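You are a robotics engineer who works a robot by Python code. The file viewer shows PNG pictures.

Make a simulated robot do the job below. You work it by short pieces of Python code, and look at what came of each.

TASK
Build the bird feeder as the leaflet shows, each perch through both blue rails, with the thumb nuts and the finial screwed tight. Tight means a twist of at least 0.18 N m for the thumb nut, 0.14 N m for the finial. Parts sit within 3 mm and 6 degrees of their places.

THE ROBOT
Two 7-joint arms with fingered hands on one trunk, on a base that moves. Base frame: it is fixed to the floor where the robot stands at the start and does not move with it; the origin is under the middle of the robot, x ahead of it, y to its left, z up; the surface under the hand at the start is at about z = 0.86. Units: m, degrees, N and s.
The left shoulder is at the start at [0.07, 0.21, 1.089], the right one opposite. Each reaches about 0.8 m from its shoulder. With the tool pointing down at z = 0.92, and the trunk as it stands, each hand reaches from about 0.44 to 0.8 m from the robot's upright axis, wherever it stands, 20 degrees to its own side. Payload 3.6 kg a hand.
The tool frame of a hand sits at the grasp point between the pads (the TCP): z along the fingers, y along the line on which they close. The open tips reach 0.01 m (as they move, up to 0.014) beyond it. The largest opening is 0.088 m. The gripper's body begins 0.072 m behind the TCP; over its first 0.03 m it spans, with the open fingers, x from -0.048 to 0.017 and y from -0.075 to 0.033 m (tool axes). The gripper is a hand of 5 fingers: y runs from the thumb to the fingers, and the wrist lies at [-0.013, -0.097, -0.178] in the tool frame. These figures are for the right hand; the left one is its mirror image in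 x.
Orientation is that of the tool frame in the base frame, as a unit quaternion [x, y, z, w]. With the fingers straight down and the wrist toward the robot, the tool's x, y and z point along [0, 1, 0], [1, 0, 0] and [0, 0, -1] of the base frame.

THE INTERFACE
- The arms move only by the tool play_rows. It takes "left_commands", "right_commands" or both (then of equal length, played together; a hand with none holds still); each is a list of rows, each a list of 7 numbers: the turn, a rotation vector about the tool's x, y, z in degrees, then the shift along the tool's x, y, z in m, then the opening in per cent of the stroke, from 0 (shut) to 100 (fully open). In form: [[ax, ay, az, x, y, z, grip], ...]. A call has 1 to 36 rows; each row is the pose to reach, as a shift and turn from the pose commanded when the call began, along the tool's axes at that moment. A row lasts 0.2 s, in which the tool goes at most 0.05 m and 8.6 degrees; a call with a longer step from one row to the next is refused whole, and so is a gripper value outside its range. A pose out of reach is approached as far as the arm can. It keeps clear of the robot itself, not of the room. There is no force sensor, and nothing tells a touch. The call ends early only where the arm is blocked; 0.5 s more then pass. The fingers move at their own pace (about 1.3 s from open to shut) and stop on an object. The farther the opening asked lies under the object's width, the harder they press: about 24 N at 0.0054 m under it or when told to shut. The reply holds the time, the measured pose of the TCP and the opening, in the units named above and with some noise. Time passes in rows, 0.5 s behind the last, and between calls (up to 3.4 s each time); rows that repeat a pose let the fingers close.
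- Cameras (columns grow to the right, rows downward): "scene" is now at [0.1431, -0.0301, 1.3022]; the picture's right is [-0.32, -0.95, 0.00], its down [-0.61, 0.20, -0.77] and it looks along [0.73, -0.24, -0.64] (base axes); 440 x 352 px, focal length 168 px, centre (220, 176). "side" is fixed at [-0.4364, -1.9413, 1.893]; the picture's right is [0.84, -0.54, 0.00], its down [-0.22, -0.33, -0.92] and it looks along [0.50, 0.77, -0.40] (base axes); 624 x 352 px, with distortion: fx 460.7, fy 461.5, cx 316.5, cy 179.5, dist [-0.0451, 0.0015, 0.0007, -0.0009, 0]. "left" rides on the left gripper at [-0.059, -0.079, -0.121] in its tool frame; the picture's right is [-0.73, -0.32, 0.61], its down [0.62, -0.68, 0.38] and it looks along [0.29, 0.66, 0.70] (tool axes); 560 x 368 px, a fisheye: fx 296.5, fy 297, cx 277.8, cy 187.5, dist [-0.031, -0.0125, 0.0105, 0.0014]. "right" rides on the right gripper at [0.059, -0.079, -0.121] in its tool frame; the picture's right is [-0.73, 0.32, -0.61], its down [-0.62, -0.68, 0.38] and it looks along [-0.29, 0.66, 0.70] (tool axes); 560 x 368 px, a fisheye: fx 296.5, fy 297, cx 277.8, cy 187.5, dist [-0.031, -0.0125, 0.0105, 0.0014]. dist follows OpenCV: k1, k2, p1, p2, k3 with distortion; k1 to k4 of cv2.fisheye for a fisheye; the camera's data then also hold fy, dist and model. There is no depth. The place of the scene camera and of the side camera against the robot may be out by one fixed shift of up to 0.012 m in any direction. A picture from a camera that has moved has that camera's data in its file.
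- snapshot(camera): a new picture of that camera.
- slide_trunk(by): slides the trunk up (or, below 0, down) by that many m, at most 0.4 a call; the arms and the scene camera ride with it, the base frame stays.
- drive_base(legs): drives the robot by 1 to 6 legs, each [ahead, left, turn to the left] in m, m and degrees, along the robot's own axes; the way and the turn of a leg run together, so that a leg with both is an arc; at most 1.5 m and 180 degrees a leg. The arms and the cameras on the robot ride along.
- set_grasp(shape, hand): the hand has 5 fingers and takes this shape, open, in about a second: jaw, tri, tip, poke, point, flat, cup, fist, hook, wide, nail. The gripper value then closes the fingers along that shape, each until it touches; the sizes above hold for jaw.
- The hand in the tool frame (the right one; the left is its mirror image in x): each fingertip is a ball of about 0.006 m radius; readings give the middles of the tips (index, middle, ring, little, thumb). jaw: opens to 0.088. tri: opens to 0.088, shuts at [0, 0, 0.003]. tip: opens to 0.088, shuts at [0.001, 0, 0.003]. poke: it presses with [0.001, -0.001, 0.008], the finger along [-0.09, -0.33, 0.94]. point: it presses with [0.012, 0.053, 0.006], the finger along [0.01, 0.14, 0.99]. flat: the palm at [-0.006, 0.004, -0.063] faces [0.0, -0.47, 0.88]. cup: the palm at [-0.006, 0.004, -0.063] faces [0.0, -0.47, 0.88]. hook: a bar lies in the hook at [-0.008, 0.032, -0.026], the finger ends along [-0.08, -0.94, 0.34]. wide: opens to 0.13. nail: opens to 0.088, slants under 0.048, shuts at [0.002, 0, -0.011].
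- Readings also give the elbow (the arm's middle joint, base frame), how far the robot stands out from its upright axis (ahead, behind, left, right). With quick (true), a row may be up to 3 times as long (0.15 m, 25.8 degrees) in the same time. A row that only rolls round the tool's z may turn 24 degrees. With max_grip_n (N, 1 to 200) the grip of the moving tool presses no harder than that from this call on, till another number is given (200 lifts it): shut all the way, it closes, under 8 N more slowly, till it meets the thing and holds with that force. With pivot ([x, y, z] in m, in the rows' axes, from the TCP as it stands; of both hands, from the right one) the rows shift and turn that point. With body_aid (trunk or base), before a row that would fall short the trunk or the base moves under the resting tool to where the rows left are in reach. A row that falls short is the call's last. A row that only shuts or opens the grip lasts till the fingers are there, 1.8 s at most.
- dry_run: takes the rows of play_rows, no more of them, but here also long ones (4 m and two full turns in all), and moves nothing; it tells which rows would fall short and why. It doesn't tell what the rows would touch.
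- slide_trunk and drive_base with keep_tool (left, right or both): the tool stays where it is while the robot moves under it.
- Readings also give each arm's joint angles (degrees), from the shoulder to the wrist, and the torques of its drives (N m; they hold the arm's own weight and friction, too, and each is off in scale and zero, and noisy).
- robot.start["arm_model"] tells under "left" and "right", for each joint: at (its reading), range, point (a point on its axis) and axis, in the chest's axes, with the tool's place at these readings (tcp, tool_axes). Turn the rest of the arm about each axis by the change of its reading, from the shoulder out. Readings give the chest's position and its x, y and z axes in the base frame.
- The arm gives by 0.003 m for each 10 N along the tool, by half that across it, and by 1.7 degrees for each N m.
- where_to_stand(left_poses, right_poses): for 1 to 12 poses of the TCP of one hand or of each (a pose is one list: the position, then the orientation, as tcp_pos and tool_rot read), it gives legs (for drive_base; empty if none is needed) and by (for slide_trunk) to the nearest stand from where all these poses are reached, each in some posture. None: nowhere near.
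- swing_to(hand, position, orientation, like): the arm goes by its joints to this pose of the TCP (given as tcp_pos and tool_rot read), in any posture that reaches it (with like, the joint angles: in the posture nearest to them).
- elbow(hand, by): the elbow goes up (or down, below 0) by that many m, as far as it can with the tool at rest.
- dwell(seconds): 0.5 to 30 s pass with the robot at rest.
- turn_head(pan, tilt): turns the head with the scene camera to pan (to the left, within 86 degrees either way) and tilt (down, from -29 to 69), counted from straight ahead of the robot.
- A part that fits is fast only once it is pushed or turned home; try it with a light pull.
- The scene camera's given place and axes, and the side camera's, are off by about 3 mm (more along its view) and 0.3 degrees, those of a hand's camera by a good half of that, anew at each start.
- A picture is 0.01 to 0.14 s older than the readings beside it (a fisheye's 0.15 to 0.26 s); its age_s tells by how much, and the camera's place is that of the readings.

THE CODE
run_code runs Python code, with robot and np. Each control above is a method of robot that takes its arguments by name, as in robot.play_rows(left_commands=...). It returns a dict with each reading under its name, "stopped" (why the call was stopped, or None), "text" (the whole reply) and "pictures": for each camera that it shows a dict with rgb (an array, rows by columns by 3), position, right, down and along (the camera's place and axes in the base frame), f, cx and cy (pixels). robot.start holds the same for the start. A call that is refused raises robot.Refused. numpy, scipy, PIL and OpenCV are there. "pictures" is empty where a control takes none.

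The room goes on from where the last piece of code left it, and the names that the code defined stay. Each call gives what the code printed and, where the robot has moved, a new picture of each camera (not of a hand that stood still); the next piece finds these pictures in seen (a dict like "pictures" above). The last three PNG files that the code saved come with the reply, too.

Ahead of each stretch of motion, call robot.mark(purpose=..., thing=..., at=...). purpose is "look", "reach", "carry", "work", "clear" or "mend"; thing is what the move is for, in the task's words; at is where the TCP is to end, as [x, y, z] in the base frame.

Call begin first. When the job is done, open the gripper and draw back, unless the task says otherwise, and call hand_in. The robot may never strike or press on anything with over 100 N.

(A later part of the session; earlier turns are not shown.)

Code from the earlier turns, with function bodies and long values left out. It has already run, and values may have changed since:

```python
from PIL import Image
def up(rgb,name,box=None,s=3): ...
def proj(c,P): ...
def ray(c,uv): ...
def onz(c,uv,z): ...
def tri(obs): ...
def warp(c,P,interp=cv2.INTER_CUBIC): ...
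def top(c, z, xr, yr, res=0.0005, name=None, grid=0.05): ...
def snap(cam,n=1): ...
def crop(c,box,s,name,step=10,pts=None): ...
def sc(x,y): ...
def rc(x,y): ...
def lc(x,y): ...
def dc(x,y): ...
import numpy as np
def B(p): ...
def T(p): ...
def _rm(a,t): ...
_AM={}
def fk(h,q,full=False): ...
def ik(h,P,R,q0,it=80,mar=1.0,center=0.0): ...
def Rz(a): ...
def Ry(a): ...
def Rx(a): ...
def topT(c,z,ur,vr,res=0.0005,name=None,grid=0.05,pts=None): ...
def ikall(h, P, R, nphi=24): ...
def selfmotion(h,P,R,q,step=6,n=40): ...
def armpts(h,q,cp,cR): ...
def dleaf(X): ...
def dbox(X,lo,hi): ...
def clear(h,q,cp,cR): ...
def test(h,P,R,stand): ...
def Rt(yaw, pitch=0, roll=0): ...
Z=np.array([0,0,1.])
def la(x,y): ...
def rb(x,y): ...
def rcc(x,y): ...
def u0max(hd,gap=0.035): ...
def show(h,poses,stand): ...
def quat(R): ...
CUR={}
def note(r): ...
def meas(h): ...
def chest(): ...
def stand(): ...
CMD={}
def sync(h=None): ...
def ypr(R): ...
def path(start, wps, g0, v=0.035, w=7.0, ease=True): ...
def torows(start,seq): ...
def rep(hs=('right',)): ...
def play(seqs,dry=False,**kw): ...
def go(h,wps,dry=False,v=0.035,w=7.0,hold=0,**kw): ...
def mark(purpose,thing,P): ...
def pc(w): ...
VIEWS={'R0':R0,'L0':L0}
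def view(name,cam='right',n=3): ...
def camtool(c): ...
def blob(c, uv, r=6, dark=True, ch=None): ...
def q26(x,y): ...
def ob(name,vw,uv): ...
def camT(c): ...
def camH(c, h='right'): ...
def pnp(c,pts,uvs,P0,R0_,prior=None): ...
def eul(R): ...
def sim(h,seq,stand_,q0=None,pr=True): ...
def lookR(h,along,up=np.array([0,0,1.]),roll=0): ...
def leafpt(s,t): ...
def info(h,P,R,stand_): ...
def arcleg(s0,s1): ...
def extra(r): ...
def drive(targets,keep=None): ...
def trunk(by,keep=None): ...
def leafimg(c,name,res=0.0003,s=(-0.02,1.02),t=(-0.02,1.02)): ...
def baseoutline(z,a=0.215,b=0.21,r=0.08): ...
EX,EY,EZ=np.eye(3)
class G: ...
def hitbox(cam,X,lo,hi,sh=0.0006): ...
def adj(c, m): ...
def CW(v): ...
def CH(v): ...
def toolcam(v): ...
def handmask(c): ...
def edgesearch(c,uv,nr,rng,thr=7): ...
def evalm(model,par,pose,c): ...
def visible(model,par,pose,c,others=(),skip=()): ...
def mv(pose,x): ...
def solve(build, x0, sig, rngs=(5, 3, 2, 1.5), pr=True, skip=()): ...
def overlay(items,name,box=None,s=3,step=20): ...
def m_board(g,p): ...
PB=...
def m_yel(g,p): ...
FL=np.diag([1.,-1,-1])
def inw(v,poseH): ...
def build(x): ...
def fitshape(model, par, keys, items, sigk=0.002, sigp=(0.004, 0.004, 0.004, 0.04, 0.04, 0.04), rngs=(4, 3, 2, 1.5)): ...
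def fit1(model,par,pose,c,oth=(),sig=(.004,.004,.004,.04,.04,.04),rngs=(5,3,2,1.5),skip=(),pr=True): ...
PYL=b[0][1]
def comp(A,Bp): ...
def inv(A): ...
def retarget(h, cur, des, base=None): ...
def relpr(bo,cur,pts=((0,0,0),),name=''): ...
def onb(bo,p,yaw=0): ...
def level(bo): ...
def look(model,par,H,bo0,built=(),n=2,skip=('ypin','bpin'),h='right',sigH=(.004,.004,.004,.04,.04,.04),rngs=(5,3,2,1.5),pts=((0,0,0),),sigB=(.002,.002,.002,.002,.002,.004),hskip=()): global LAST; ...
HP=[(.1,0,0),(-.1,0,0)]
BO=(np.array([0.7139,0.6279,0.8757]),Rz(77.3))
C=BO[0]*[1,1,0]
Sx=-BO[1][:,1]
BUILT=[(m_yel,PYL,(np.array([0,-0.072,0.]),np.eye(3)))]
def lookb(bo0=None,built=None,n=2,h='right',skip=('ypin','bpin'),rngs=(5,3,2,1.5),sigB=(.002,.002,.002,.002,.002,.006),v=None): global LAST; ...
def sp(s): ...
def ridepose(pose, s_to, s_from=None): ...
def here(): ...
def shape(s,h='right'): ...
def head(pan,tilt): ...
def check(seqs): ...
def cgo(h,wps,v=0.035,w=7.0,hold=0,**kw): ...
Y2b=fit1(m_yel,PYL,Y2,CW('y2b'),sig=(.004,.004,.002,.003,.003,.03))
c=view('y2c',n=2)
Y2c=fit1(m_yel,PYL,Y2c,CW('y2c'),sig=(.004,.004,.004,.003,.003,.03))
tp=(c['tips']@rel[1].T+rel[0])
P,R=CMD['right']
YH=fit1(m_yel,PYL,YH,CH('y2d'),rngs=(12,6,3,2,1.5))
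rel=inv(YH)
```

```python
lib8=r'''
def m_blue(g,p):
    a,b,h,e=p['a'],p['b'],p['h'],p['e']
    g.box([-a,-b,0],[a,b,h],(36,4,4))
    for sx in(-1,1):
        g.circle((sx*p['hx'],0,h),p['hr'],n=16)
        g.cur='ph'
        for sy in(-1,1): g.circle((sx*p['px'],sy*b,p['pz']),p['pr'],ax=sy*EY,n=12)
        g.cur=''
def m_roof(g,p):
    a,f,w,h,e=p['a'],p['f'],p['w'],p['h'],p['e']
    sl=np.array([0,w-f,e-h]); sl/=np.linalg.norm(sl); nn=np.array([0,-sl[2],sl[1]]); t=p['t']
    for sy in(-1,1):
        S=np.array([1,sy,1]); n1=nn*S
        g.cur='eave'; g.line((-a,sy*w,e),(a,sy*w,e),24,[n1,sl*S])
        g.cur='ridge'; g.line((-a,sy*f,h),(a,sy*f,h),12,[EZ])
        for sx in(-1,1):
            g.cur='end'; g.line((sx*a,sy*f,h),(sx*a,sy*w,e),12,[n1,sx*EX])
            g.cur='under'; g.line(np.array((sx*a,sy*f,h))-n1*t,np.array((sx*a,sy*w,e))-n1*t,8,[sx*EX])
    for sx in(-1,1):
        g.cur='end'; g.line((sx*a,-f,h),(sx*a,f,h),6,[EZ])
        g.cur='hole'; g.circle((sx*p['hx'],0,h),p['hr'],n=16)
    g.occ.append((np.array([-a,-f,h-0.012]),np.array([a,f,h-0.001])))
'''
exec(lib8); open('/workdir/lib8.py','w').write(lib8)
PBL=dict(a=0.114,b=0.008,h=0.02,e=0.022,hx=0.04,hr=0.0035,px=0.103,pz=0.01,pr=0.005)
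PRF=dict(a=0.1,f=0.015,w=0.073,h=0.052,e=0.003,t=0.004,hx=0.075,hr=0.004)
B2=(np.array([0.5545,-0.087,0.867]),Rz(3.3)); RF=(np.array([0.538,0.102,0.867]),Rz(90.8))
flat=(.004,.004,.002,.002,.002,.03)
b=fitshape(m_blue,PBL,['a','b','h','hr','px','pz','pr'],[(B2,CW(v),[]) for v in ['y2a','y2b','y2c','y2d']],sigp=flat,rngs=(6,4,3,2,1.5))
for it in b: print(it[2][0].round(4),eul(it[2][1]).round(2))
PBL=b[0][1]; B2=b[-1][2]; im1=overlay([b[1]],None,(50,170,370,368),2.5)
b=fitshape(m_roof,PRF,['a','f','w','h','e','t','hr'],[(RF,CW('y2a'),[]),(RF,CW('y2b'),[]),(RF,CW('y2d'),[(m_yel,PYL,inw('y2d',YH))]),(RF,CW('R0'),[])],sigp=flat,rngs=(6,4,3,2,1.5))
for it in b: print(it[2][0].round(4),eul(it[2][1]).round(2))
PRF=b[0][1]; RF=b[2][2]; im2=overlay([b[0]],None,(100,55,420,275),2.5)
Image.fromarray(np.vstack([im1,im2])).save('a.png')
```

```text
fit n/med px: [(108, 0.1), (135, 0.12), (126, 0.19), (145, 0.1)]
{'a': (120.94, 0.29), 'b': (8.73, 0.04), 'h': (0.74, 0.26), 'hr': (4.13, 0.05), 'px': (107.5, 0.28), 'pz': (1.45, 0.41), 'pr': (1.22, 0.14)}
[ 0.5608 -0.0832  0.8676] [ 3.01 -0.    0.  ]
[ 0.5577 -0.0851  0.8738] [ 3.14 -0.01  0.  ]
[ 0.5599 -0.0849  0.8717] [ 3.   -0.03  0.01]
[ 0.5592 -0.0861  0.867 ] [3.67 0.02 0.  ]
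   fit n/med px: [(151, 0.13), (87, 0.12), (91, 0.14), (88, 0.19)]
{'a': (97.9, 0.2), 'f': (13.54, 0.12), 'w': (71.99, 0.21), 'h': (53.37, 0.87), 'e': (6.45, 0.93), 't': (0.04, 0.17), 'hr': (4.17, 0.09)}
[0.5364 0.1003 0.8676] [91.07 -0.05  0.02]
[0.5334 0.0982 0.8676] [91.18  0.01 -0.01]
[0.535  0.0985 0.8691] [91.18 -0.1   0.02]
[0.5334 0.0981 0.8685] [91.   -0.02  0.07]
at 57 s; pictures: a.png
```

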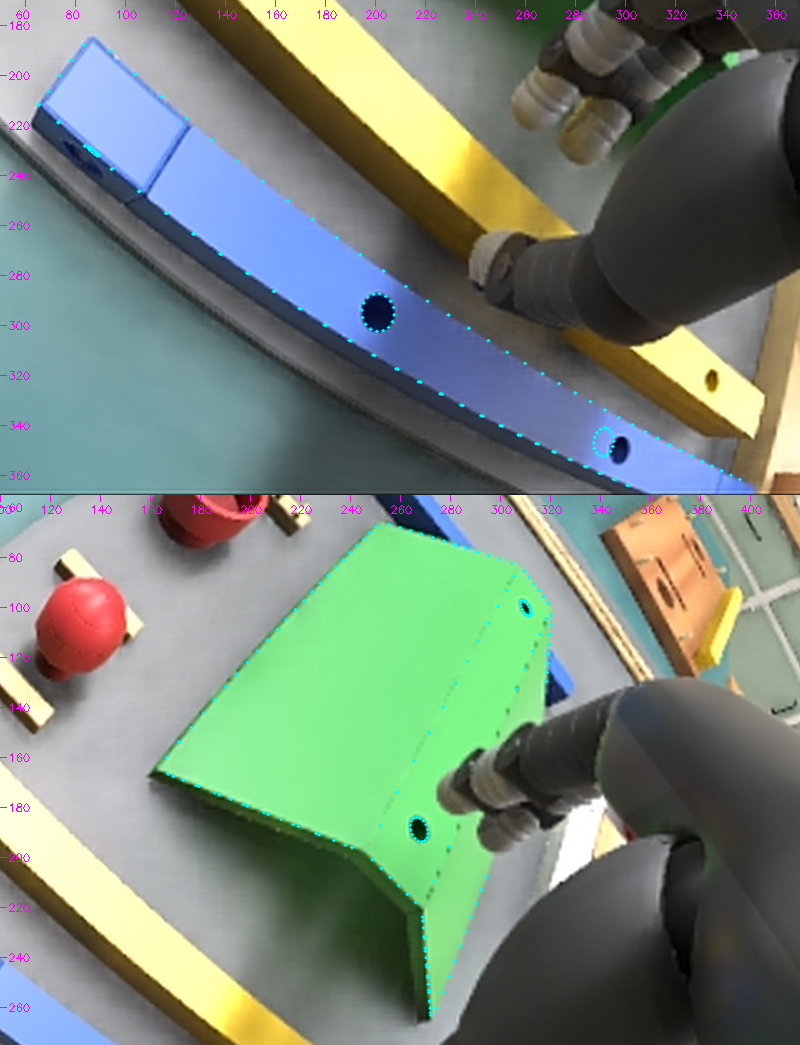

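```python
PBL=dict(a=0.114,b=0.008,h=0.02,e=0.022,hx=0.04,hr=0.0035,px=0.103,pz=0.01,pr=0.005)
def ridecheck(s_to,q=None,h='right',zc=None):
    s0=stand(); q=np.array(CUR[h+'_joint angles']) if q is None else q; zc=CUR['chest position'][2] if zc is None else zc; out={}
    for t in np.linspace(0,1,12):
        s=s0+(np.array(s_to)-s0)*t
        for k,d in clear(h,q,np.array([s[0],s[1],zc]),Rz(s[2])).items(): out[k]=min(out.get(k,9),round(float(d),3))
    return out
def toolfor(H,des): return comp(des,inv(H))
desN=lambda z: onb(BO,(0,0.072,z),0)
for yy in (0,180):
    tg=toolfor(YH,onb(BO,(0,0.072,0.10),yy)); print(yy,tg[0],ypr(tg[1]))
for S_ in [(0.052,0.42,75),(0.07,0.40,84),(0.085,0.38,90)]:
    rp=ridepose(toolfor(YH,desN(0.10)),S_); print(S_,rp[0],ypr(rp[1]))
    s=path(CMD['right'],[(rp[0],rp[1],0)],0)
    q=sim('right',s,here(),pr=False); print(q.round(0),ridecheck(S_,q))
    tg=toolfor(YH,desN(0.10)); sim('right',path(tg,[(tg[0]-0.1*Z,tg[1])],0),(*S_,1.333),q)
    rp2=(rp[0]-0.1*Z,rp[1]); print(check({'right':s+path(rp,[rp2],0)}))
```

```text
0 [0.63980051 0.64103204 0.98856531] [163.91921072  -0.83172094 -13.33054715]
180 [0.64752251 0.64642581 0.98856531] [-16.08078928  -0.83172094 -13.33054715]
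(0.052, 0.42, 75) [0.56863626 0.08901512 0.98856531] [158.71921072  -0.83172094 -13.33054715]
[ -5.  86. -23.  77. -44.  66.  53.] {'leaf': 0.083, 'jars': 0.197, 'grinder': 0.252, 'gables': 0.073, 'panes': 0.122, 'table': 0.208}
0 [0.64  0.641 0.977] [164.  -1. -13.] [ -4.  84. -23.  75. -47.  66.  54.] err 0.000 0.0 leaf 0.106 [0.57 0.37 1.29]
3 [0.64  0.641 0.9  ] [164.  -1. -13.] [  4.  69. -26.  63. -59.  69.  50.] err 0.000 0.0 leaf 0.067 [0.55 0.39 1.22]
4 [0.64  0.641 0.889] [164.  -1. -13.] [  6.  67. -27.  60. -60.  70.  49.] err 0.000 0.0 leaf 0.059 [0.55 0.4  1.21]
True
(0.07, 0.4, 84) [0.57473959 0.01605775 0.98856531] [149.71921072  -0.83172094 -13.33054715]
[  3. 102. -55.  82. -13.  54.  35.] {'leaf': 0.088, 'jars': 0.196, 'grinder': 0.243, 'gables': 0.066, 'panes': 0.12, 'table': 0.208}
0 [0.64  0.641 0.977] [164.  -1. -13.] [  3. 100. -55.  81. -14.  54.  34.] err 0.000 0.0 leaf 0.106 [0.59 0.43 1.36]
3 [0.64  0.641 0.9  ] [164.  -1. -13.] [  2.  86. -53.  69. -22.  54.  34.] err 0.000 0.0 leaf 0.107 [0.59 0.43 1.29]
4 [0.64  0.641 0.889] [164.  -1. -13.] [  3.  83. -53.  67. -24.  54.  34.] err 0.000 0.0 leaf 0.098 [0.59 0.43 1.28]
True
(0.085, 0.38, 90) [ 0.5740325  -0.02442823  0.98856531] [143.71921072  -0.83172094 -13.33054715]
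[  9. 106. -69.  85.  -3.  51.  27.] {'leaf': 0.092, 'jars': 0.195, 'grinder': 0.241, 'gables': 0.068, 'panes': 0.12, 'table': 0.208}
0 [0.64  0.641 0.977] [164.  -1. -13.] [  9. 104. -69.  84.  -3.  51.  27.] err 0.000 0.0 leaf 0.106 [0.6  0.45 1.38]
3 [0.64  0.641 0.9  ] [164.  -1. -13.] [  8.  91. -70.  72.  -5.  50.  24.] err 0.000 0.0 leaf 0.107 [0.6  0.46 1.31]
4 [0.64  0.641 0.889] [164.  -1. -13.] [  8.  89. -70.  70.  -6.  50.  24.] err 0.000 0.0 leaf 0.098 [0.6  0.46 1.3 ]
True
at 57 s; pictures: scene, side
```

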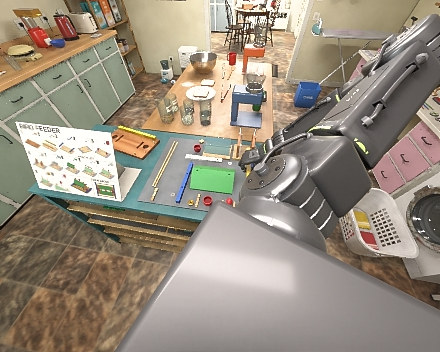

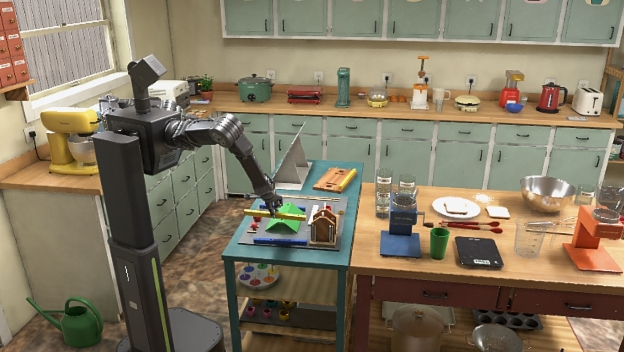

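```python
SQ=(0.068,0.40,84)
rp=ridepose(toolfor(YH,desN(0.095)),SQ)
cgo('right',[((0.535,-0.025,0.988),Rt(125,0,-12),0),(rp[0],rp[1],0)])
rc_=ridecheck(SQ); print(rc_)
if min(rc_.values())>0.05:
    drive([SQ])
    YH,cur,bo,rel=look(m_yel,PYL,YH,BO,BUILT,pts=HP,rngs=(8,5,3,2,1.5),sigB=(.004,.004,.003,.003,.003,.008))
    overlay(LAST,'a.png',(0,0,400,368),2.2);
```

```text
right P [0.576  0.015  0.9841] ypr [149.53  -0.77 -13.49] err mm [-0.7 -0.6  0.5] open 0.0103 
   q [5.7, 101.4, -58.5, 82.0, -12.8, 53.8, 33.5] tq [4.41, 14.17, 3.56, -1.52, 0.37, 0.27, 0.17] elbow [ 0.474 -0.178  1.37 ] clear {'gables': 0.065}
   stand [-0.037 -0.078 69.8  ] chest z 1.3315 t 60.0
{'leaf': 0.09, 'jars': 0.194, 'grinder': 0.242, 'gables': 0.063, 'panes': 0.117, 'table': 0.204}
left P [-0.0498  0.9347  1.1713] ypr [68.82 15.03  0.25] err mm [0. 0. 0.] open 0.0878 
   q [92.4, 61.7, -95.6, 124.9, 43.5, -55.8, 64.2] tq [12.05, -1.23, 7.65, -0.81, -0.38, 0.4, 0.05] elbow [-0.375  0.675  1.335] clear {}
right P [0.6389 0.6248 0.9826] ypr [163.48  -0.79 -13.52] err mm [0. 0. 0.] open 0.0103 
   q [5.7, 101.5, -58.7, 82.1, -12.6, 53.7, 33.4] tq [3.69, 13.15, 3.46, -1.79, 0.36, 0.41, 0.19] elbow [0.586 0.413 1.369] clear {'leaf': 0.1}
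   stand [ 0.064  0.388 84.   ] chest z 1.332 t 63.3
   fit n/med px: [(110, 0.14)]
v13 inhand [-0.8 -2.6 13.2] [178.59 -13.43   0.02] board [0.7155 0.6268 0.8764] [77.29 -0.13  0.  ] sd [0.11 0.1  0.27]
 rel mm [[87.2, 66.32, 94.06], [-112.62, 74.67, 94.42]] ypr [-2.39  0.1  -1.08]
at 63 s; pictures: scene, right, left, side, a.png
```

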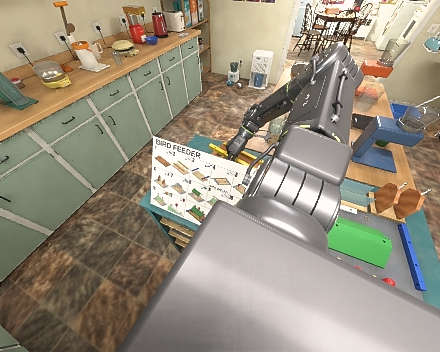

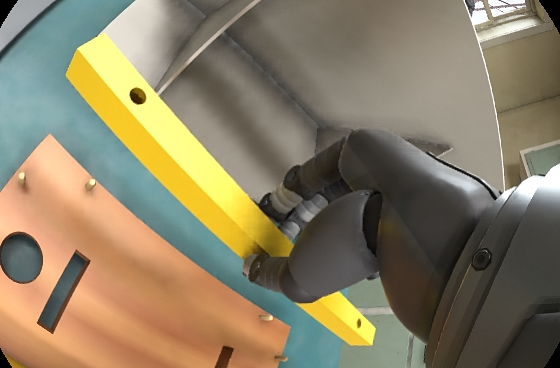

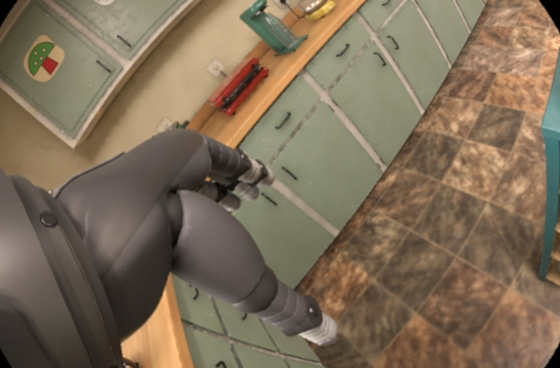

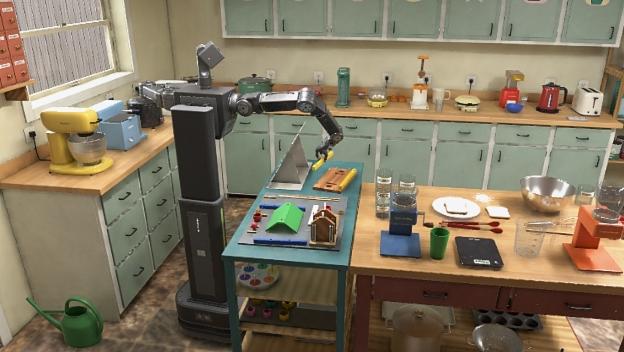

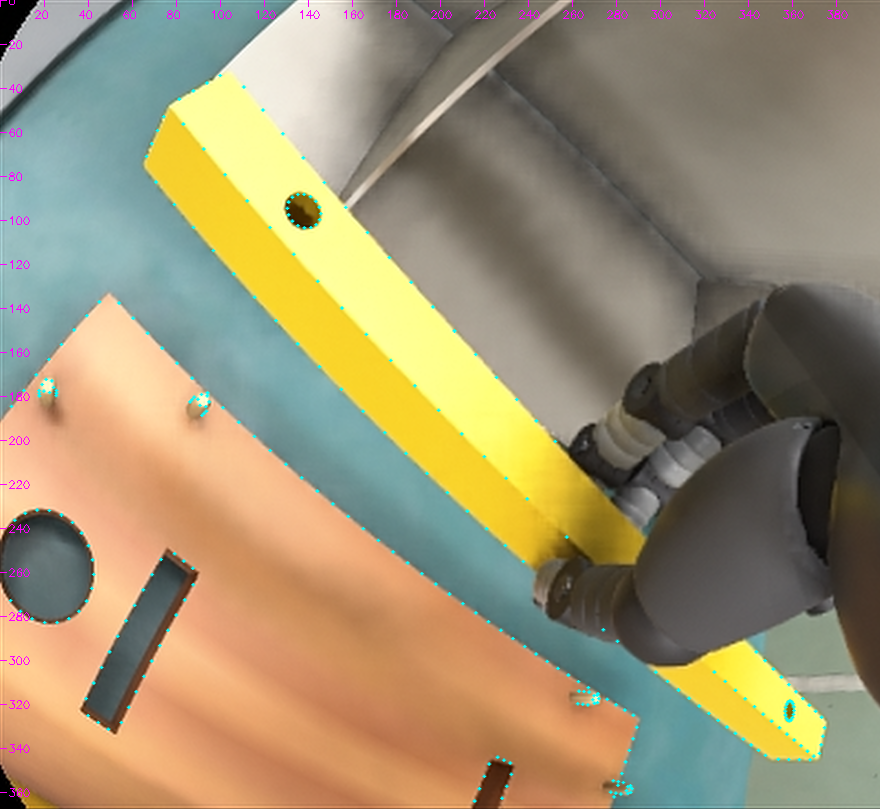

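```python
def errpts(rel,des,pts):
    return np.array([(rel[0]+rel[1]@np.array(p))-(des[0]+des[1]@np.array(p)) for p in pts])
def servo(model,par,H,cur,bo,p,yaw,pts,zs,tol=0.0008,built=None,v=0.02,h='right',maxit=3,**kw):
    built=BUILT if built is None else built
    des=(np.array(p,float),Rz(yaw))
    for k in range(maxit):
        z=zs[min(k,len(zs)-1)]
        tg=retarget(h,cur,onb(bo,(p[0],p[1],z),yaw))
        cgo(h,[(tg[0],tg[1],None)],v=v,hold=2)
        H,cur,bo,rel=look(model,par,H,bo,built,pts=pts,h=h,**kw)
        e=errpts(rel,des,pts); m=np.linalg.norm(e[:,:2],axis=1).max()
        if m<tol: return H,cur,bo,rel,True
    return H,cur,bo,rel,False
YH,cur,bo,rel,ok=servo(m_yel,PYL,YH,cur,bo,(0,0.072,0),0,HP,[0.020,0.0175],sigB=(.003,.003,.003,.002,.002,.004),rngs=(7,4,2,1.5))
print(ok)
if ok:
    P,R=CMD['right']; dz=rel[0][2]
    cgo('right',[(P-0.008*Z,R,0,0.003),(P-(dz+0.001)*Z,R,0,0.005)],hold=1)
    YH,cur,bo,rel=look(m_yel,PYL,YH,bo,BUILT,pts=HP,rngs=(8,5,3,2,1.5))
overlay(LAST,'a.png',(0,0,400,368),2.2);
```

```text
right P [0.641  0.6389 0.9099] ypr [165.75   0.21 -13.29] err mm [0.3 1.4 1.5] open 0.0103 
   q [6.4, 85.3, -53.8, 66.8, -24.5, 58.3, 34.6] tq [5.07, 13.45, 3.57, -1.54, 0.35, 0.35, 0.16] elbow [0.586 0.425 1.289] clear {'leaf': 0.114}
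   stand [ 0.064  0.388 84.   ] chest z 1.332 t 65.0
   fit n/med px: [(51, 0.23)]
v14 inhand [-0.8 -2.5 13.3] [178.67 -13.41  -0.1 ] board [0.7141 0.6271 0.8752] [77.19 -0.02 -0.02] sd [0.16 0.08 0.24]
 rel mm [[98.89, 71.31, 20.99], [-101.11, 71.51, 21.67]] ypr [-0.06  0.19 -0.31]
right P [0.6408 0.6408 0.9062] ypr [165.8    0.61 -13.53] err mm [0.3 2.2 1.6] open 0.0103 
   q [6.6, 84.4, -53.7, 65.8, -24.6, 58.8, 34.2] tq [4.06, 13.28, 3.47, -1.08, 0.42, 0.26, 0.15] elbow [0.585 0.426 1.282] clear {'leaf': 0.112}
   stand [ 0.064  0.388 84.   ] chest z 1.332 t 65.7
   fit n/med px: [(49, 0.16)]
v15 inhand [-0.7 -2.5 13.3] [178.67 -13.39  -0.09] board [0.7146 0.6292 0.8752] [77.17 -0.04 -0.04] sd [0.15 0.08 0.23]
 rel mm [[100.25, 71.81, 17.79], [-99.75, 71.78, 17.54]] ypr [ 0.01 -0.07  0.2 ]
True
right P [0.6399 0.639  0.8881] ypr [165.82   0.46 -13.62] err mm [-0.5  0.4  2.2] open 0.0102 
   q [7.3, 81.0, -53.7, 62.2, -26.4, 59.3, 33.6] tq [4.22, 11.83, 2.8, -1.31, 0.22, 0.04, 0.02] elbow [0.582 0.429 1.262] clear {'leaf': 0.099, 'table': 0.107}
   stand [ 0.064  0.388 84.   ] chest z 1.3315 t 68.1
   fit n/med px: [(46, 0.23)]
v16 inhand [-0.8 -2.6 12.7] [178.71 -13.56   0.09] board [0.7138 0.6283 0.8757] [77.18 -0.05 -0.07] sd [0.19 0.08 0.24]
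 rel mm [[99.68, 72.74, -0.05], [-100.32, 72.84, -0.1]] ypr [-0.03 -0.01  0.32]
at 68 s; pictures: scene, right, side, a.png
```

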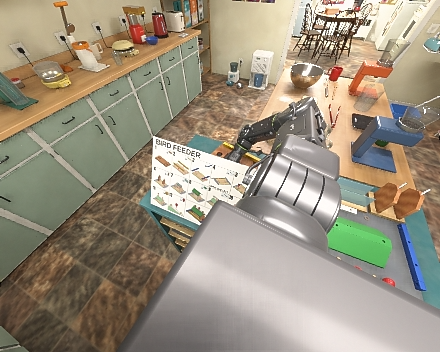

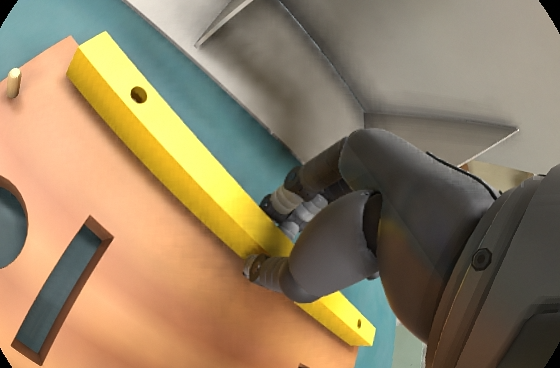

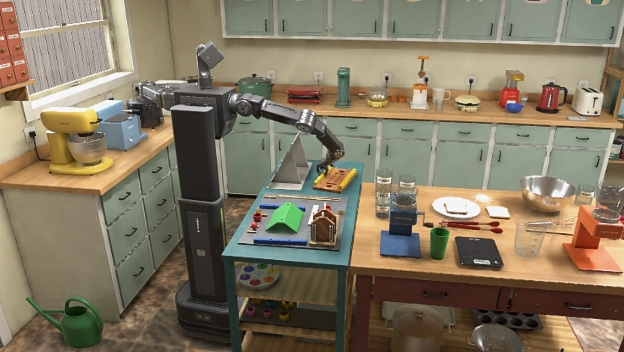

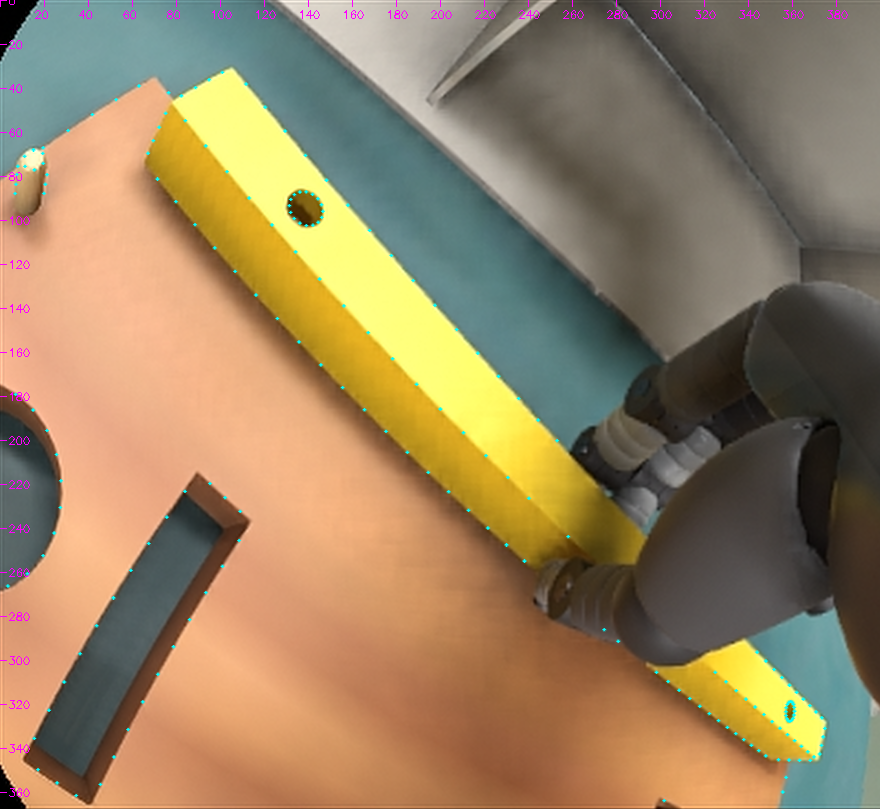

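```python
BUILT.append((m_yel,PYL,(np.array([0,0.072,0.]),np.eye(3))))
lib9=r'''
def simq(h,wps,start,S_,zc,q):
    cp=np.array([S_[0],S_[1],zc]); cR=Rz(S_[2]); rng=_AM[h]['rng']; mar=999; cl=9; er=0; kk=''
    for P,R,g in path(start,wps,0,v=0.04,w=10,ease=False):
        q,ep,e2=ik(h,cR.T@(P-cp),cR.T@R,q,it=25); er=max(er,ep+e2*0.003)
        mar=min(mar,np.minimum(q-rng[:,0],rng[:,1]-q).min()); d=clear(h,q,cp,cR); k=min(d,key=d.get)
        if d[k]<cl: cl=d[k]; kk=k
    return q,round(float(mar)),round(float(cl),3),kk,round(float(er),4)
def trystands(cands,wps,h='right',start=None,q=None,s0=None):
    s0=stand() if s0 is None else s0; start=CMD[h] if start is None else start; q=np.array(CUR[h+'_joint angles']) if q is None else q
    for S_ in cands:
        st_=comp(sp(S_),comp(inv(sp(s0)),start))
        r=simq(h,wps,st_,S_,CUR['chest position'][2],q); print(np.round(S_,3),'from',st_[0].round(2),'q',r[0].round(0),r[1:])
'''
exec(lib9); open('/workdir/lib9.py','w').write(lib9)
P,R=CMD['right']; mark('clear','yellow rail',P+0.05*Z)
go('right',[(P+0.001*Z,R,pc(0.034))])
mark('reach','blue rail',(0.495,0.228,0.88))
cgo('right',[(P+0.035*Z,R,None,0.018),((0.66,0.56,0.99),Rt(100,0,-8),None)])
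bo=lookb(); overlay(LAST,'a.png',None,2)
trystands([(0.06,v,hd) for v in (0.2,0.1,0.0) for hd in (84,)]+[(0.0,0.2,75),(0.0,0.12,75),(0.03,0.25,60),(0.03,0.15,60)],[((0.495,0.228,0.95),Rt(90,0,-5)),((0.495,0.228,0.88),None)])
```

```text
right P [0.6402 0.641  0.8884] ypr [165.78   0.47 -13.61] err mm [-0.3  2.4  1.5] open 0.0152 
   q [7.3, 81.0, -53.7, 62.4, -26.4, 59.1, 33.7] tq [4.13, 12.56, 3.07, -1.51, 0.15, 0.23, 0.14] elbow [0.581 0.428 1.265] clear {'leaf': 0.099, 'table': 0.107}
   stand [ 0.064  0.388 84.   ] chest z 1.3321 t 68.9
right P [0.6583 0.5604 0.9912] ypr [100.14   0.08  -7.96] err mm [-1.7  0.4  1.2] open 0.0356 
   q [17.9, 115.0, -87.5, 103.5, 51.1, 22.9, 23.5] tq [1.51, 12.33, 1.8, -1.52, 0.22, 0.49, 0.16] elbow [0.564 0.372 1.429] clear {'leaf': 0.07}
   stand [ 0.064  0.388 84.   ] chest z 1.3321 t 72.0
   fit n/med px: [(85, 0.26), (18, 0.06), (100, 0.21)]
v17 board [0.714  0.6243 0.8773] [76.05  0.09  0.03] sd [0.09 0.1  0.24]
[ 0.06  0.2  84.  ] from [0.66 0.37 0.99] q [  42.   98. -146.  116.  102.   52.  -36.] (1, 0.099, 'table', 0.0002)
[ 0.06  0.1  84.  ] from [0.66 0.27 0.99] q [ 106.  146. -146.  121.   63.  -26.  -25.] (1, 0.12, 'panes', 0.0335)
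[ 0.06  0.   84.  ] from [0.66 0.17 0.99] q [  79.   93. -146.  118.  -30.  -29.  106.] (1, 0.099, 'gables', 0.0002)
[ 0.   0.2 75. ] from [0.62 0.28 0.99] q [  56.  104. -138.  109.   87.   26.  -26.] (9, 0.1, 'table', 0.0001)
[ 0.    0.12 75.  ] from [0.62 0.2  0.99] q [  80.  103. -146.  111.  -60.  -13.  122.] (1, 0.1, 'table', 0.0002)
[ 0.03  0.25 60.  ] from [0.64 0.16 0.99] q [  77.  103. -146.  114.   90.    9.  -41.] (1, 0.099, 'table', 0.0001)
[ 0.03  0.15 60.  ] from [0.64 0.06 0.99] q [  82.   87. -146.  115.  -34.  -16.   96.] (1, 0.075, 'gables', 0.0002)
at 72 s; pictures: scene, right, side, a.png
```

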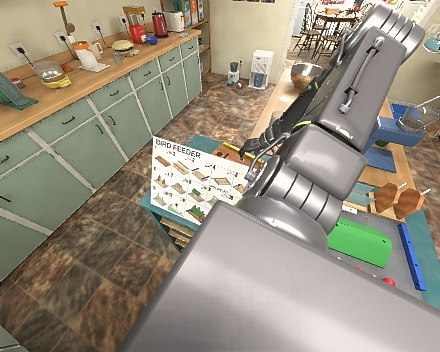

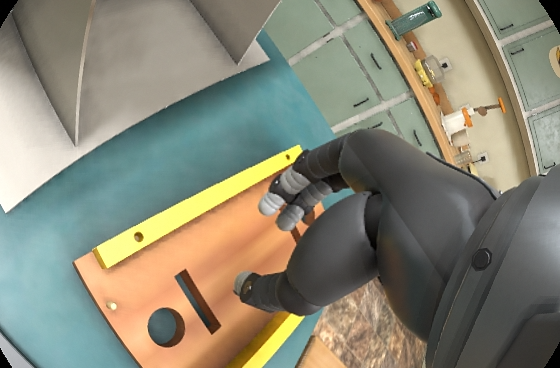

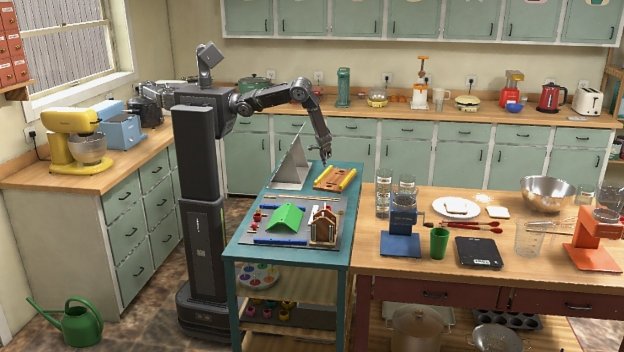

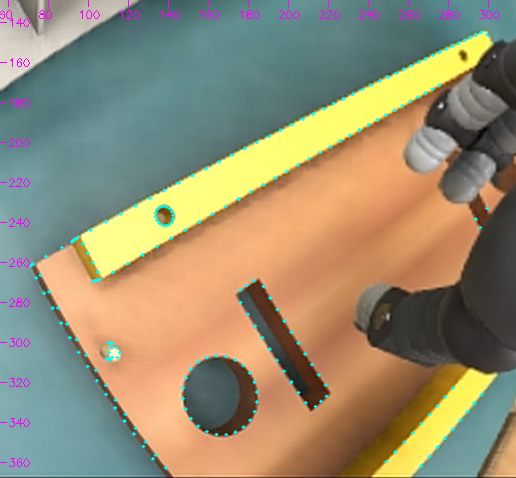

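```python
bo=lookb()
trystands([(-0.03,0.22,72),(-0.05,0.25,65),(-0.03,0.2,65),(-0.05,0.3,55),(-0.05,0.2,55),(-0.07,0.3,45)],[((0.495,0.228,0.95),Rt(90,0,-5)),((0.495,0.228,0.88),None)])
print(T(CUR['left_elbow']))
```

```text
fit n/med px: [(85, 0.27), (18, 0.12), (100, 0.27)]
v18 board [0.714  0.6243 0.8774] [76.06  0.09  0.04] sd [0.09 0.1  0.24]
[-0.03  0.22 72.  ] from [0.59 0.26 0.99] q [  42.  101. -124.  103.   77.   27.  -13.] (23, 0.099, 'table', 0.0)
[-0.05  0.25 65.  ] from [0.57 0.22 0.99] q [  29.   98. -106.   99.   63.   24.   -0.] (34, 0.099, 'table', 0.0)
[-0.03  0.2  65.  ] from [0.59 0.17 0.99] q [  49.   97. -118.  105.   76.   14.  -15.] (28, 0.1, 'table', 0.0002)
[-0.05  0.3  55.  ] from [0.55 0.16 0.99] q [ 13.  95. -82.  96.  41.  20.  16.] (35, 0.099, 'table', 0.0001)
[-0.05  0.2  55.  ] from [0.55 0.06 0.99] q [-13.  87. -41. 100. -34.   6.  91.] (34, 0.099, 'table', 0.0002)
[-0.07  0.3  45.  ] from [0.5  0.06 0.99] q [-65. 106.  -2.  94.  42.  19.  21.] (1, 0.114, 'table', 0.0199)
[-0.37475481  0.67521019  1.3347    ]
at 72 s; pictures: none, as the robot has not moved
```

```python
c=CW('v18'); print(proj(c,np.array([0.5398,0.4781,0.860])))
b0=fit1(m_board,PB,bo,c,[(m,p,comp(bo,po)) for m,p,po in BUILT],sig=(.004,.004,.004,.01,.01,.02),skip=('ypin','bpin')); print(b0[0],eul(b0[1]))
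for m,p,po in BUILT:
    y=fit1(m,p,comp(b0,po),c,sig=(.002,.002,.004,.02,.02,.02)); relpr(b0,y,HP)
crop(VIEWS['v18'],(0,130,160,368),4,'a.png',10,proj(c,np.array([0.5398,0.4781,0.860])));
```

```text
[  8.31957261 215.07388017]
   fit n/med px: [(85, 0.09)]
   sd mm [0.29 0.16 0.38] deg [0.21 0.44 0.15]
[0.71490749 0.62398318 0.87691995] [75.83583125  0.19990669 -0.02365431]
   fit n/med px: [(29, 0.07)]
   sd mm [1.33 1.96 1.8 ] deg [0.96 0.73 0.66]
 rel mm [[100.0, -71.65, -0.23], [-100.0, -71.61, -0.2]] ypr [-0.01  0.01 -0.32]
   fit n/med px: [(104, 0.17)]
   sd mm [0.29 0.38 1.26] deg [0.57 0.77 0.05]
 rel mm [[99.69, 73.48, 4.37], [-100.3, 72.94, 2.17]] ypr [ 0.15 -0.63  0.69]
at 72 s; pictures: a.png
```

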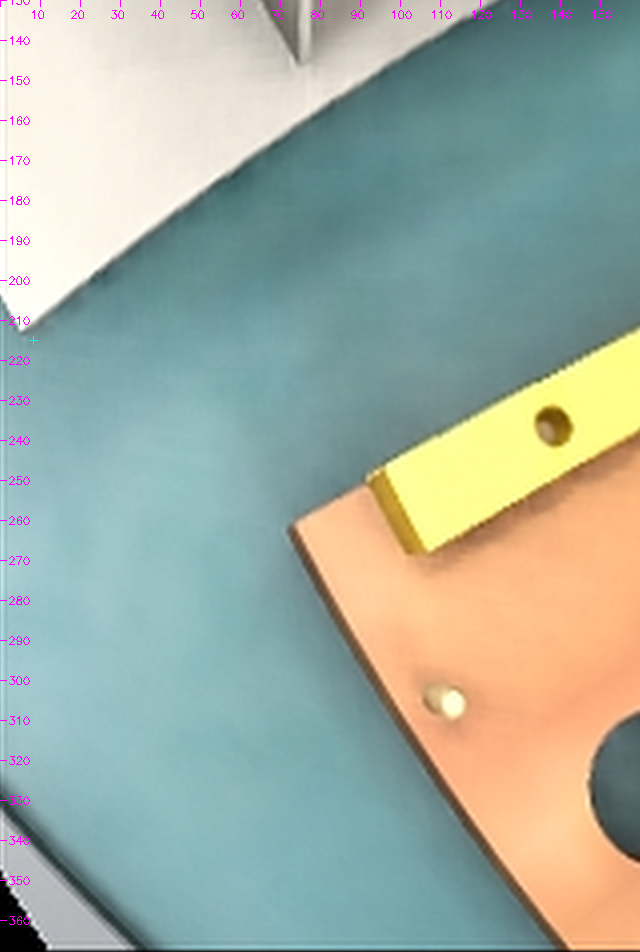

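```python
cc=dict(c); cc['mask']=np.zeros_like(handmask(c))
ims=[]
for bx in [(265,135,315,185),(85,220,150,285)]:
    ims.append(overlay([(m_yel,PYL,comp(b0,BUILT[1][2]),cc,[]),(m_board,PB,b0,cc,[(m_yel,PYL,comp(b0,BUILT[1][2]))])],None,bx,650/(bx[2]-bx[0]),10))
Image.fromarray(np.hstack([i[:649] for i in ims])).save('a.png')
```

```text
at 72 s; pictures: a.png
```

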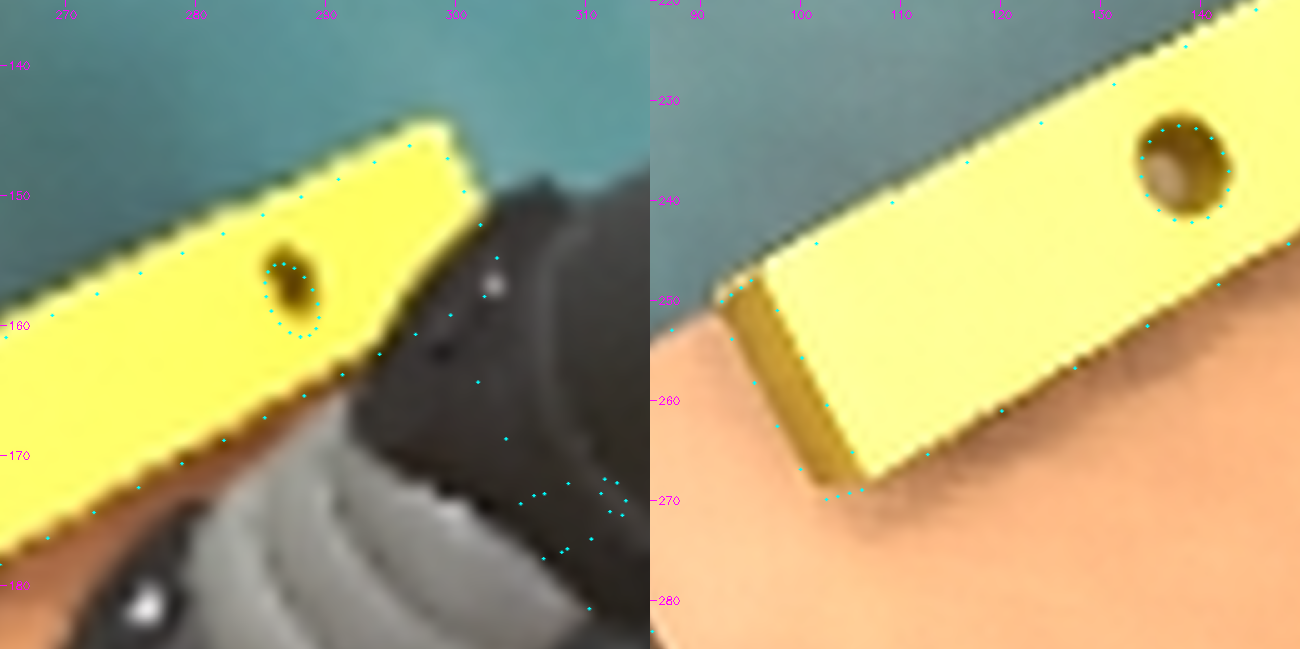

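```python
BO=level(bo); C=BO[0]*[1,1,0]; Lx=BO[1][:,0]; Sx=-BO[1][:,1]
drive([(-0.04,0.24,67)])
cgo('right',[((0.492,0.227,0.925),Rt(90,0,-5),None)],hold=2)
c=view('b1a')
B1=(np.array([0.4945,0.2265,0.867]),Rz(0))
crop(c,(0,0,400,368),2.6,'a.png',20,proj(CW('b1a'),np.array([[0.4545,0.2265,0.887],[0.5345,0.2265,0.887]])));
```

```text
left P [0.0149 0.8014 1.1705] ypr [51.76 14.87  0.11] err mm [0. 0. 0.] open 0.0878 
   q [92.4, 61.5, -95.7, 124.7, 43.5, -55.7, 64.1] tq [13.42, 0.12, 8.18, 0.04, -0.48, 0.24, 0.12] elbow [-0.371  0.65   1.338] clear {}
right P [0.5821 0.2374 0.9904] ypr [83.    0.03 -7.91] err mm [0. 0. 0.] open 0.0356 
   q [17.8, 115.0, -87.4, 103.5, 51.1, 22.8, 23.6] tq [1.57, 12.63, 1.95, -1.48, 0.17, 0.46, 0.14] elbow [0.438 0.084 1.431] clear {}
   stand [-0.039  0.244 67.2  ] chest z 1.3309 t 74.3
right P [0.49   0.2263 0.9244] ypr [90.15 -0.02 -5.15] err mm [-2.  -0.7 -0.6] open 0.0356 
   q [31.4, 108.1, -107.7, 109.7, 64.2, 22.5, -3.7] tq [0.57, 9.64, 1.92, -0.33, -0.01, 0.41, 0.13] elbow [0.441 0.067 1.39 ] clear {}
   stand [-0.039  0.244 67.2  ] chest z 1.3308 t 76.0
at 76 s; pictures: scene, right, left, side, a.png
```

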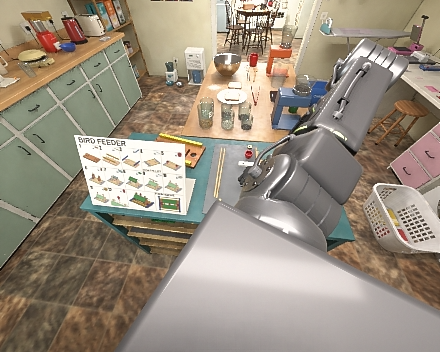

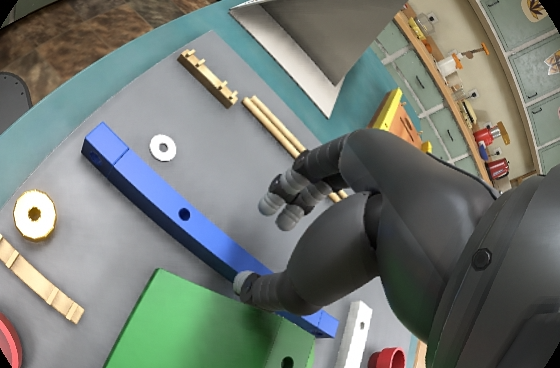

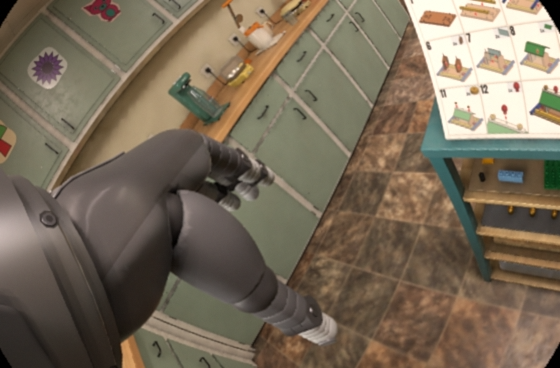

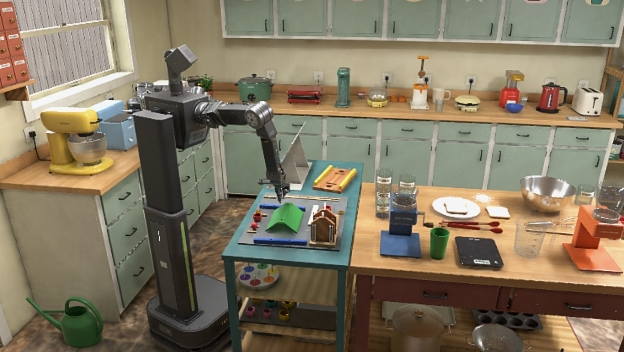

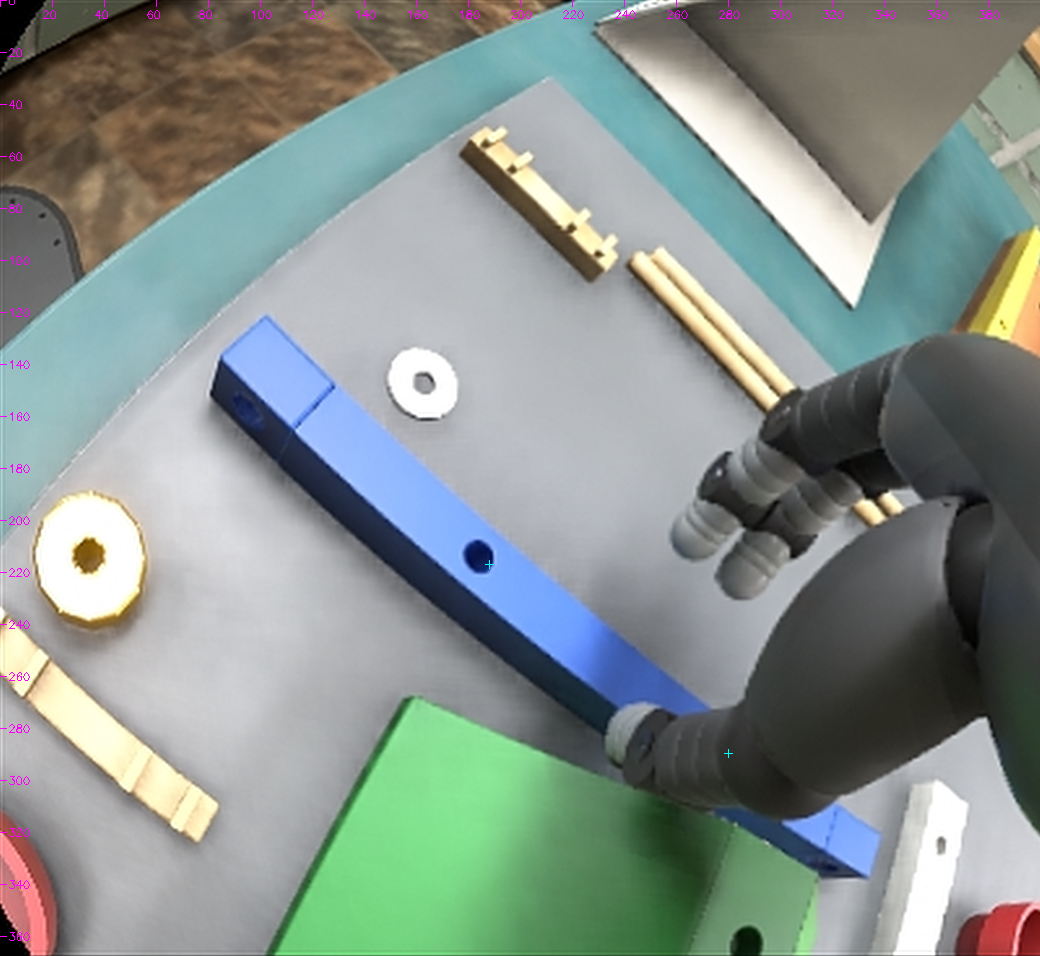

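```python
c=CW('b1a'); q=np.array([(265,316),(222,355),(211,395),(880,832),(868,877),(478,557)])/2.6
print(onz(c,q,0.887).round(4), onz(c,q[2],0.867).round(4))
a=0.115
P_,R_,e=pnp(c,[(-a,.008,.02),(-a,-.008,.02),(-a,-.008,0),(a,.008,.02),(a,-.008,.02),(-.04,0,.02)],q,B1[0],B1[1],prior=np.array([.01,.01,.01,.003,.003,.05])); print(P_,eul(R_),e.round(1).tolist())
PBL['a']=0.115
B2=(np.array([0.5545,-0.087,0.867]),Rz(3.0))
its=[((P_,R_),c,[])]
for v in ['y2b','y2c']:
    cc=CW(v); h1={'y2b':(201,295),'y2c':(229,297.5)}[v]; h2={'y2b':(297.5,350),'y2c':(325,352.5)}[v]
    p=onz(cc,[h1,h2],0.886); print(p,np.linalg.norm(p[1]-p[0])); its.append(((p.mean(0)-0.02*Z,Rz(np.degrees(np.arctan2(*(p[1]-p[0])[[1,0]])))),cc,[]))
b=fitshape(m_blue,PBL,['a','b','h','hr','px','pz','pr'],its,sigk=0.001,sigp=(.003,.003,.003,.003,.003,.02),rngs=(3,2,1.5))
for it in b: print(it[2][0].round(4),eul(it[2][1]).round(2))
Image.fromarray(np.hstack([overlay([b[0]],None,(70,110,150,190),7),overlay([b[2]],None,(60,170,140,250),7)])).save('a.png')
```

```text
[[0.3782 0.2336 0.887 ]
 [0.3782 0.2192 0.887 ]
 [0.3831 0.2108 0.887 ]
 [0.6036 0.2344 0.887 ]
 [0.6039 0.2184 0.887 ]
 [0.4514 0.226  0.887 ]] [0.3782 0.2193 0.867 ]
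[0.49231963 0.22808057 0.86372037] [-0.10578248 -0.04038699  0.00119212] [[0.8, -0.7], [-0.6, 0.5], [-0.6, 0.3], [-0.2, 0.3], [-0.3, -0.2], [0.6, -0.2]]
[[ 0.5116418  -0.09104021  0.886     ]
 [ 0.59159639 -0.08674895  0.886     ]] 0.08006966606860139
[[ 0.51088877 -0.09229173  0.886     ]
 [ 0.58914634 -0.08810992  0.886     ]] 0.07836922975858551
   fit n/med px: [(131, 0.15), (141, 0.08), (136, 0.11)]
{'a': (114.18, 0.26), 'b': (8.0, 0.04), 'h': (20.0, 0.23), 'hr': (3.78, 0.05), 'px': (102.67, 0.25), 'pz': (9.18, 0.29), 'pr': (5.31, 0.12)}
[0.4917 0.2271 0.8655] [-0.12 -0.01  0.06]
[ 0.5516 -0.0889  0.8662] [ 3.1  -0.08 -0.01]
[ 0.5527 -0.0892  0.8634] [ 2.97 -0.03 -0.02]
at 76 s; pictures: a.png
```

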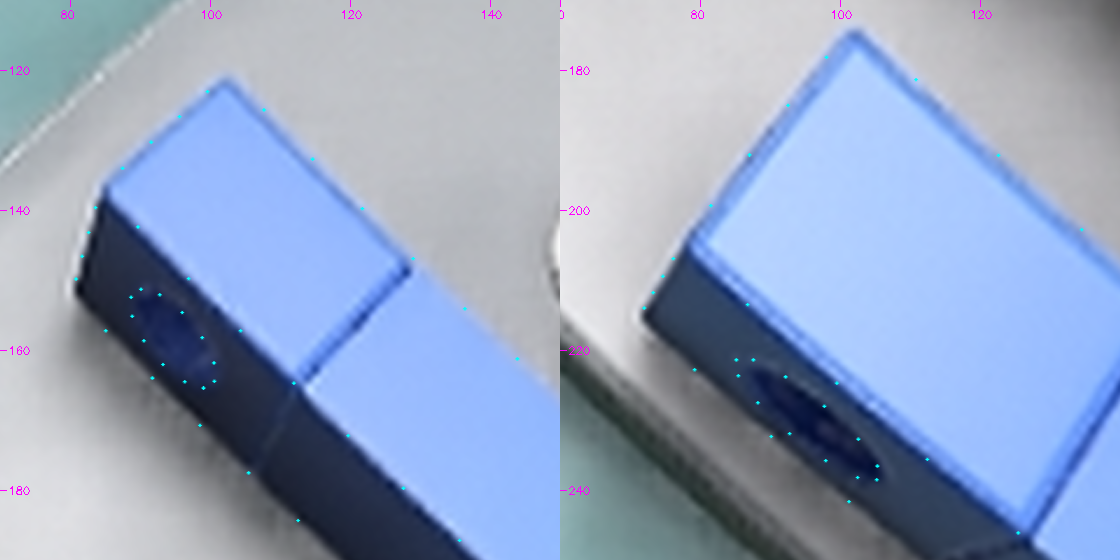

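```python
PBL.update(a=0.114,b=0.008,h=0.02,hr=0.0037,px=0.103,pz=0.01,pr=0.0048)
def tipsin(obj,v):
    rel=comp(inv(obj),toolcam(v)); tp=VIEWS[v]['tips']@rel[1].T+rel[0]; print('tips in part frame',(tp[[0,1,4]]*1000).round(1).tolist(),'tcp',(rel[0]*1000).round(1)); return rel,tp
def toward(h,v,P,R):
    # command so that the tool, as seen in view v, comes to (P,R)
    return retarget(h,toolcam(v),(np.array(P,float),R))
B1=b[0][2]
tg=toward('right','b1a',B1[0]+B1[1]@np.array([-0.014,0.0015,0.0138]),Rt(90+eul(B1[1])[0],0,-8))
cgo('right',[(tg[0]+0.03*Z,tg[1],pc(0.026),0.008),(tg[0],tg[1],None,0.012)],hold=2)
view('b1b',n=2); B1b=fit1(m_blue,PBL,B1,CW('b1b'),sig=(.004,.004,.004,.003,.003,.02)); print(B1b[0],eul(B1b[1]))
rel,tp=tipsin(B1b,'b1b')
```

```text
right P [0.4778 0.2273 0.8804] ypr [89.61  0.16 -8.16] err mm [-2.3 -2.9 -0.6] open 0.0245 
   q [38.7, 100.5, -119.1, 107.0, 83.6, 26.4, -25.2] tq [0.65, 9.65, 1.44, 0.44, 0.02, 0.39, 0.11] elbow [0.452 0.077 1.346] clear {'table': 0.1}
   stand [-0.039  0.244 67.2  ] chest z 1.3308 t 78.2
   fit n/med px: [(118, 0.13)]
   sd mm [0.08 0.12 0.16] deg [0.15 0.09 0.08]
[0.49483895 0.22718677 0.86642889] [-0.10556891 -0.0766061   0.10103258]
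tips in part frame [[-23.0, 20.6, 8.7], [-8.6, 20.8, 11.1], [-15.4, -17.7, 10.6]] tcp [-16.    1.8  14. ]
at 78 s; pictures: scene, right, side
```

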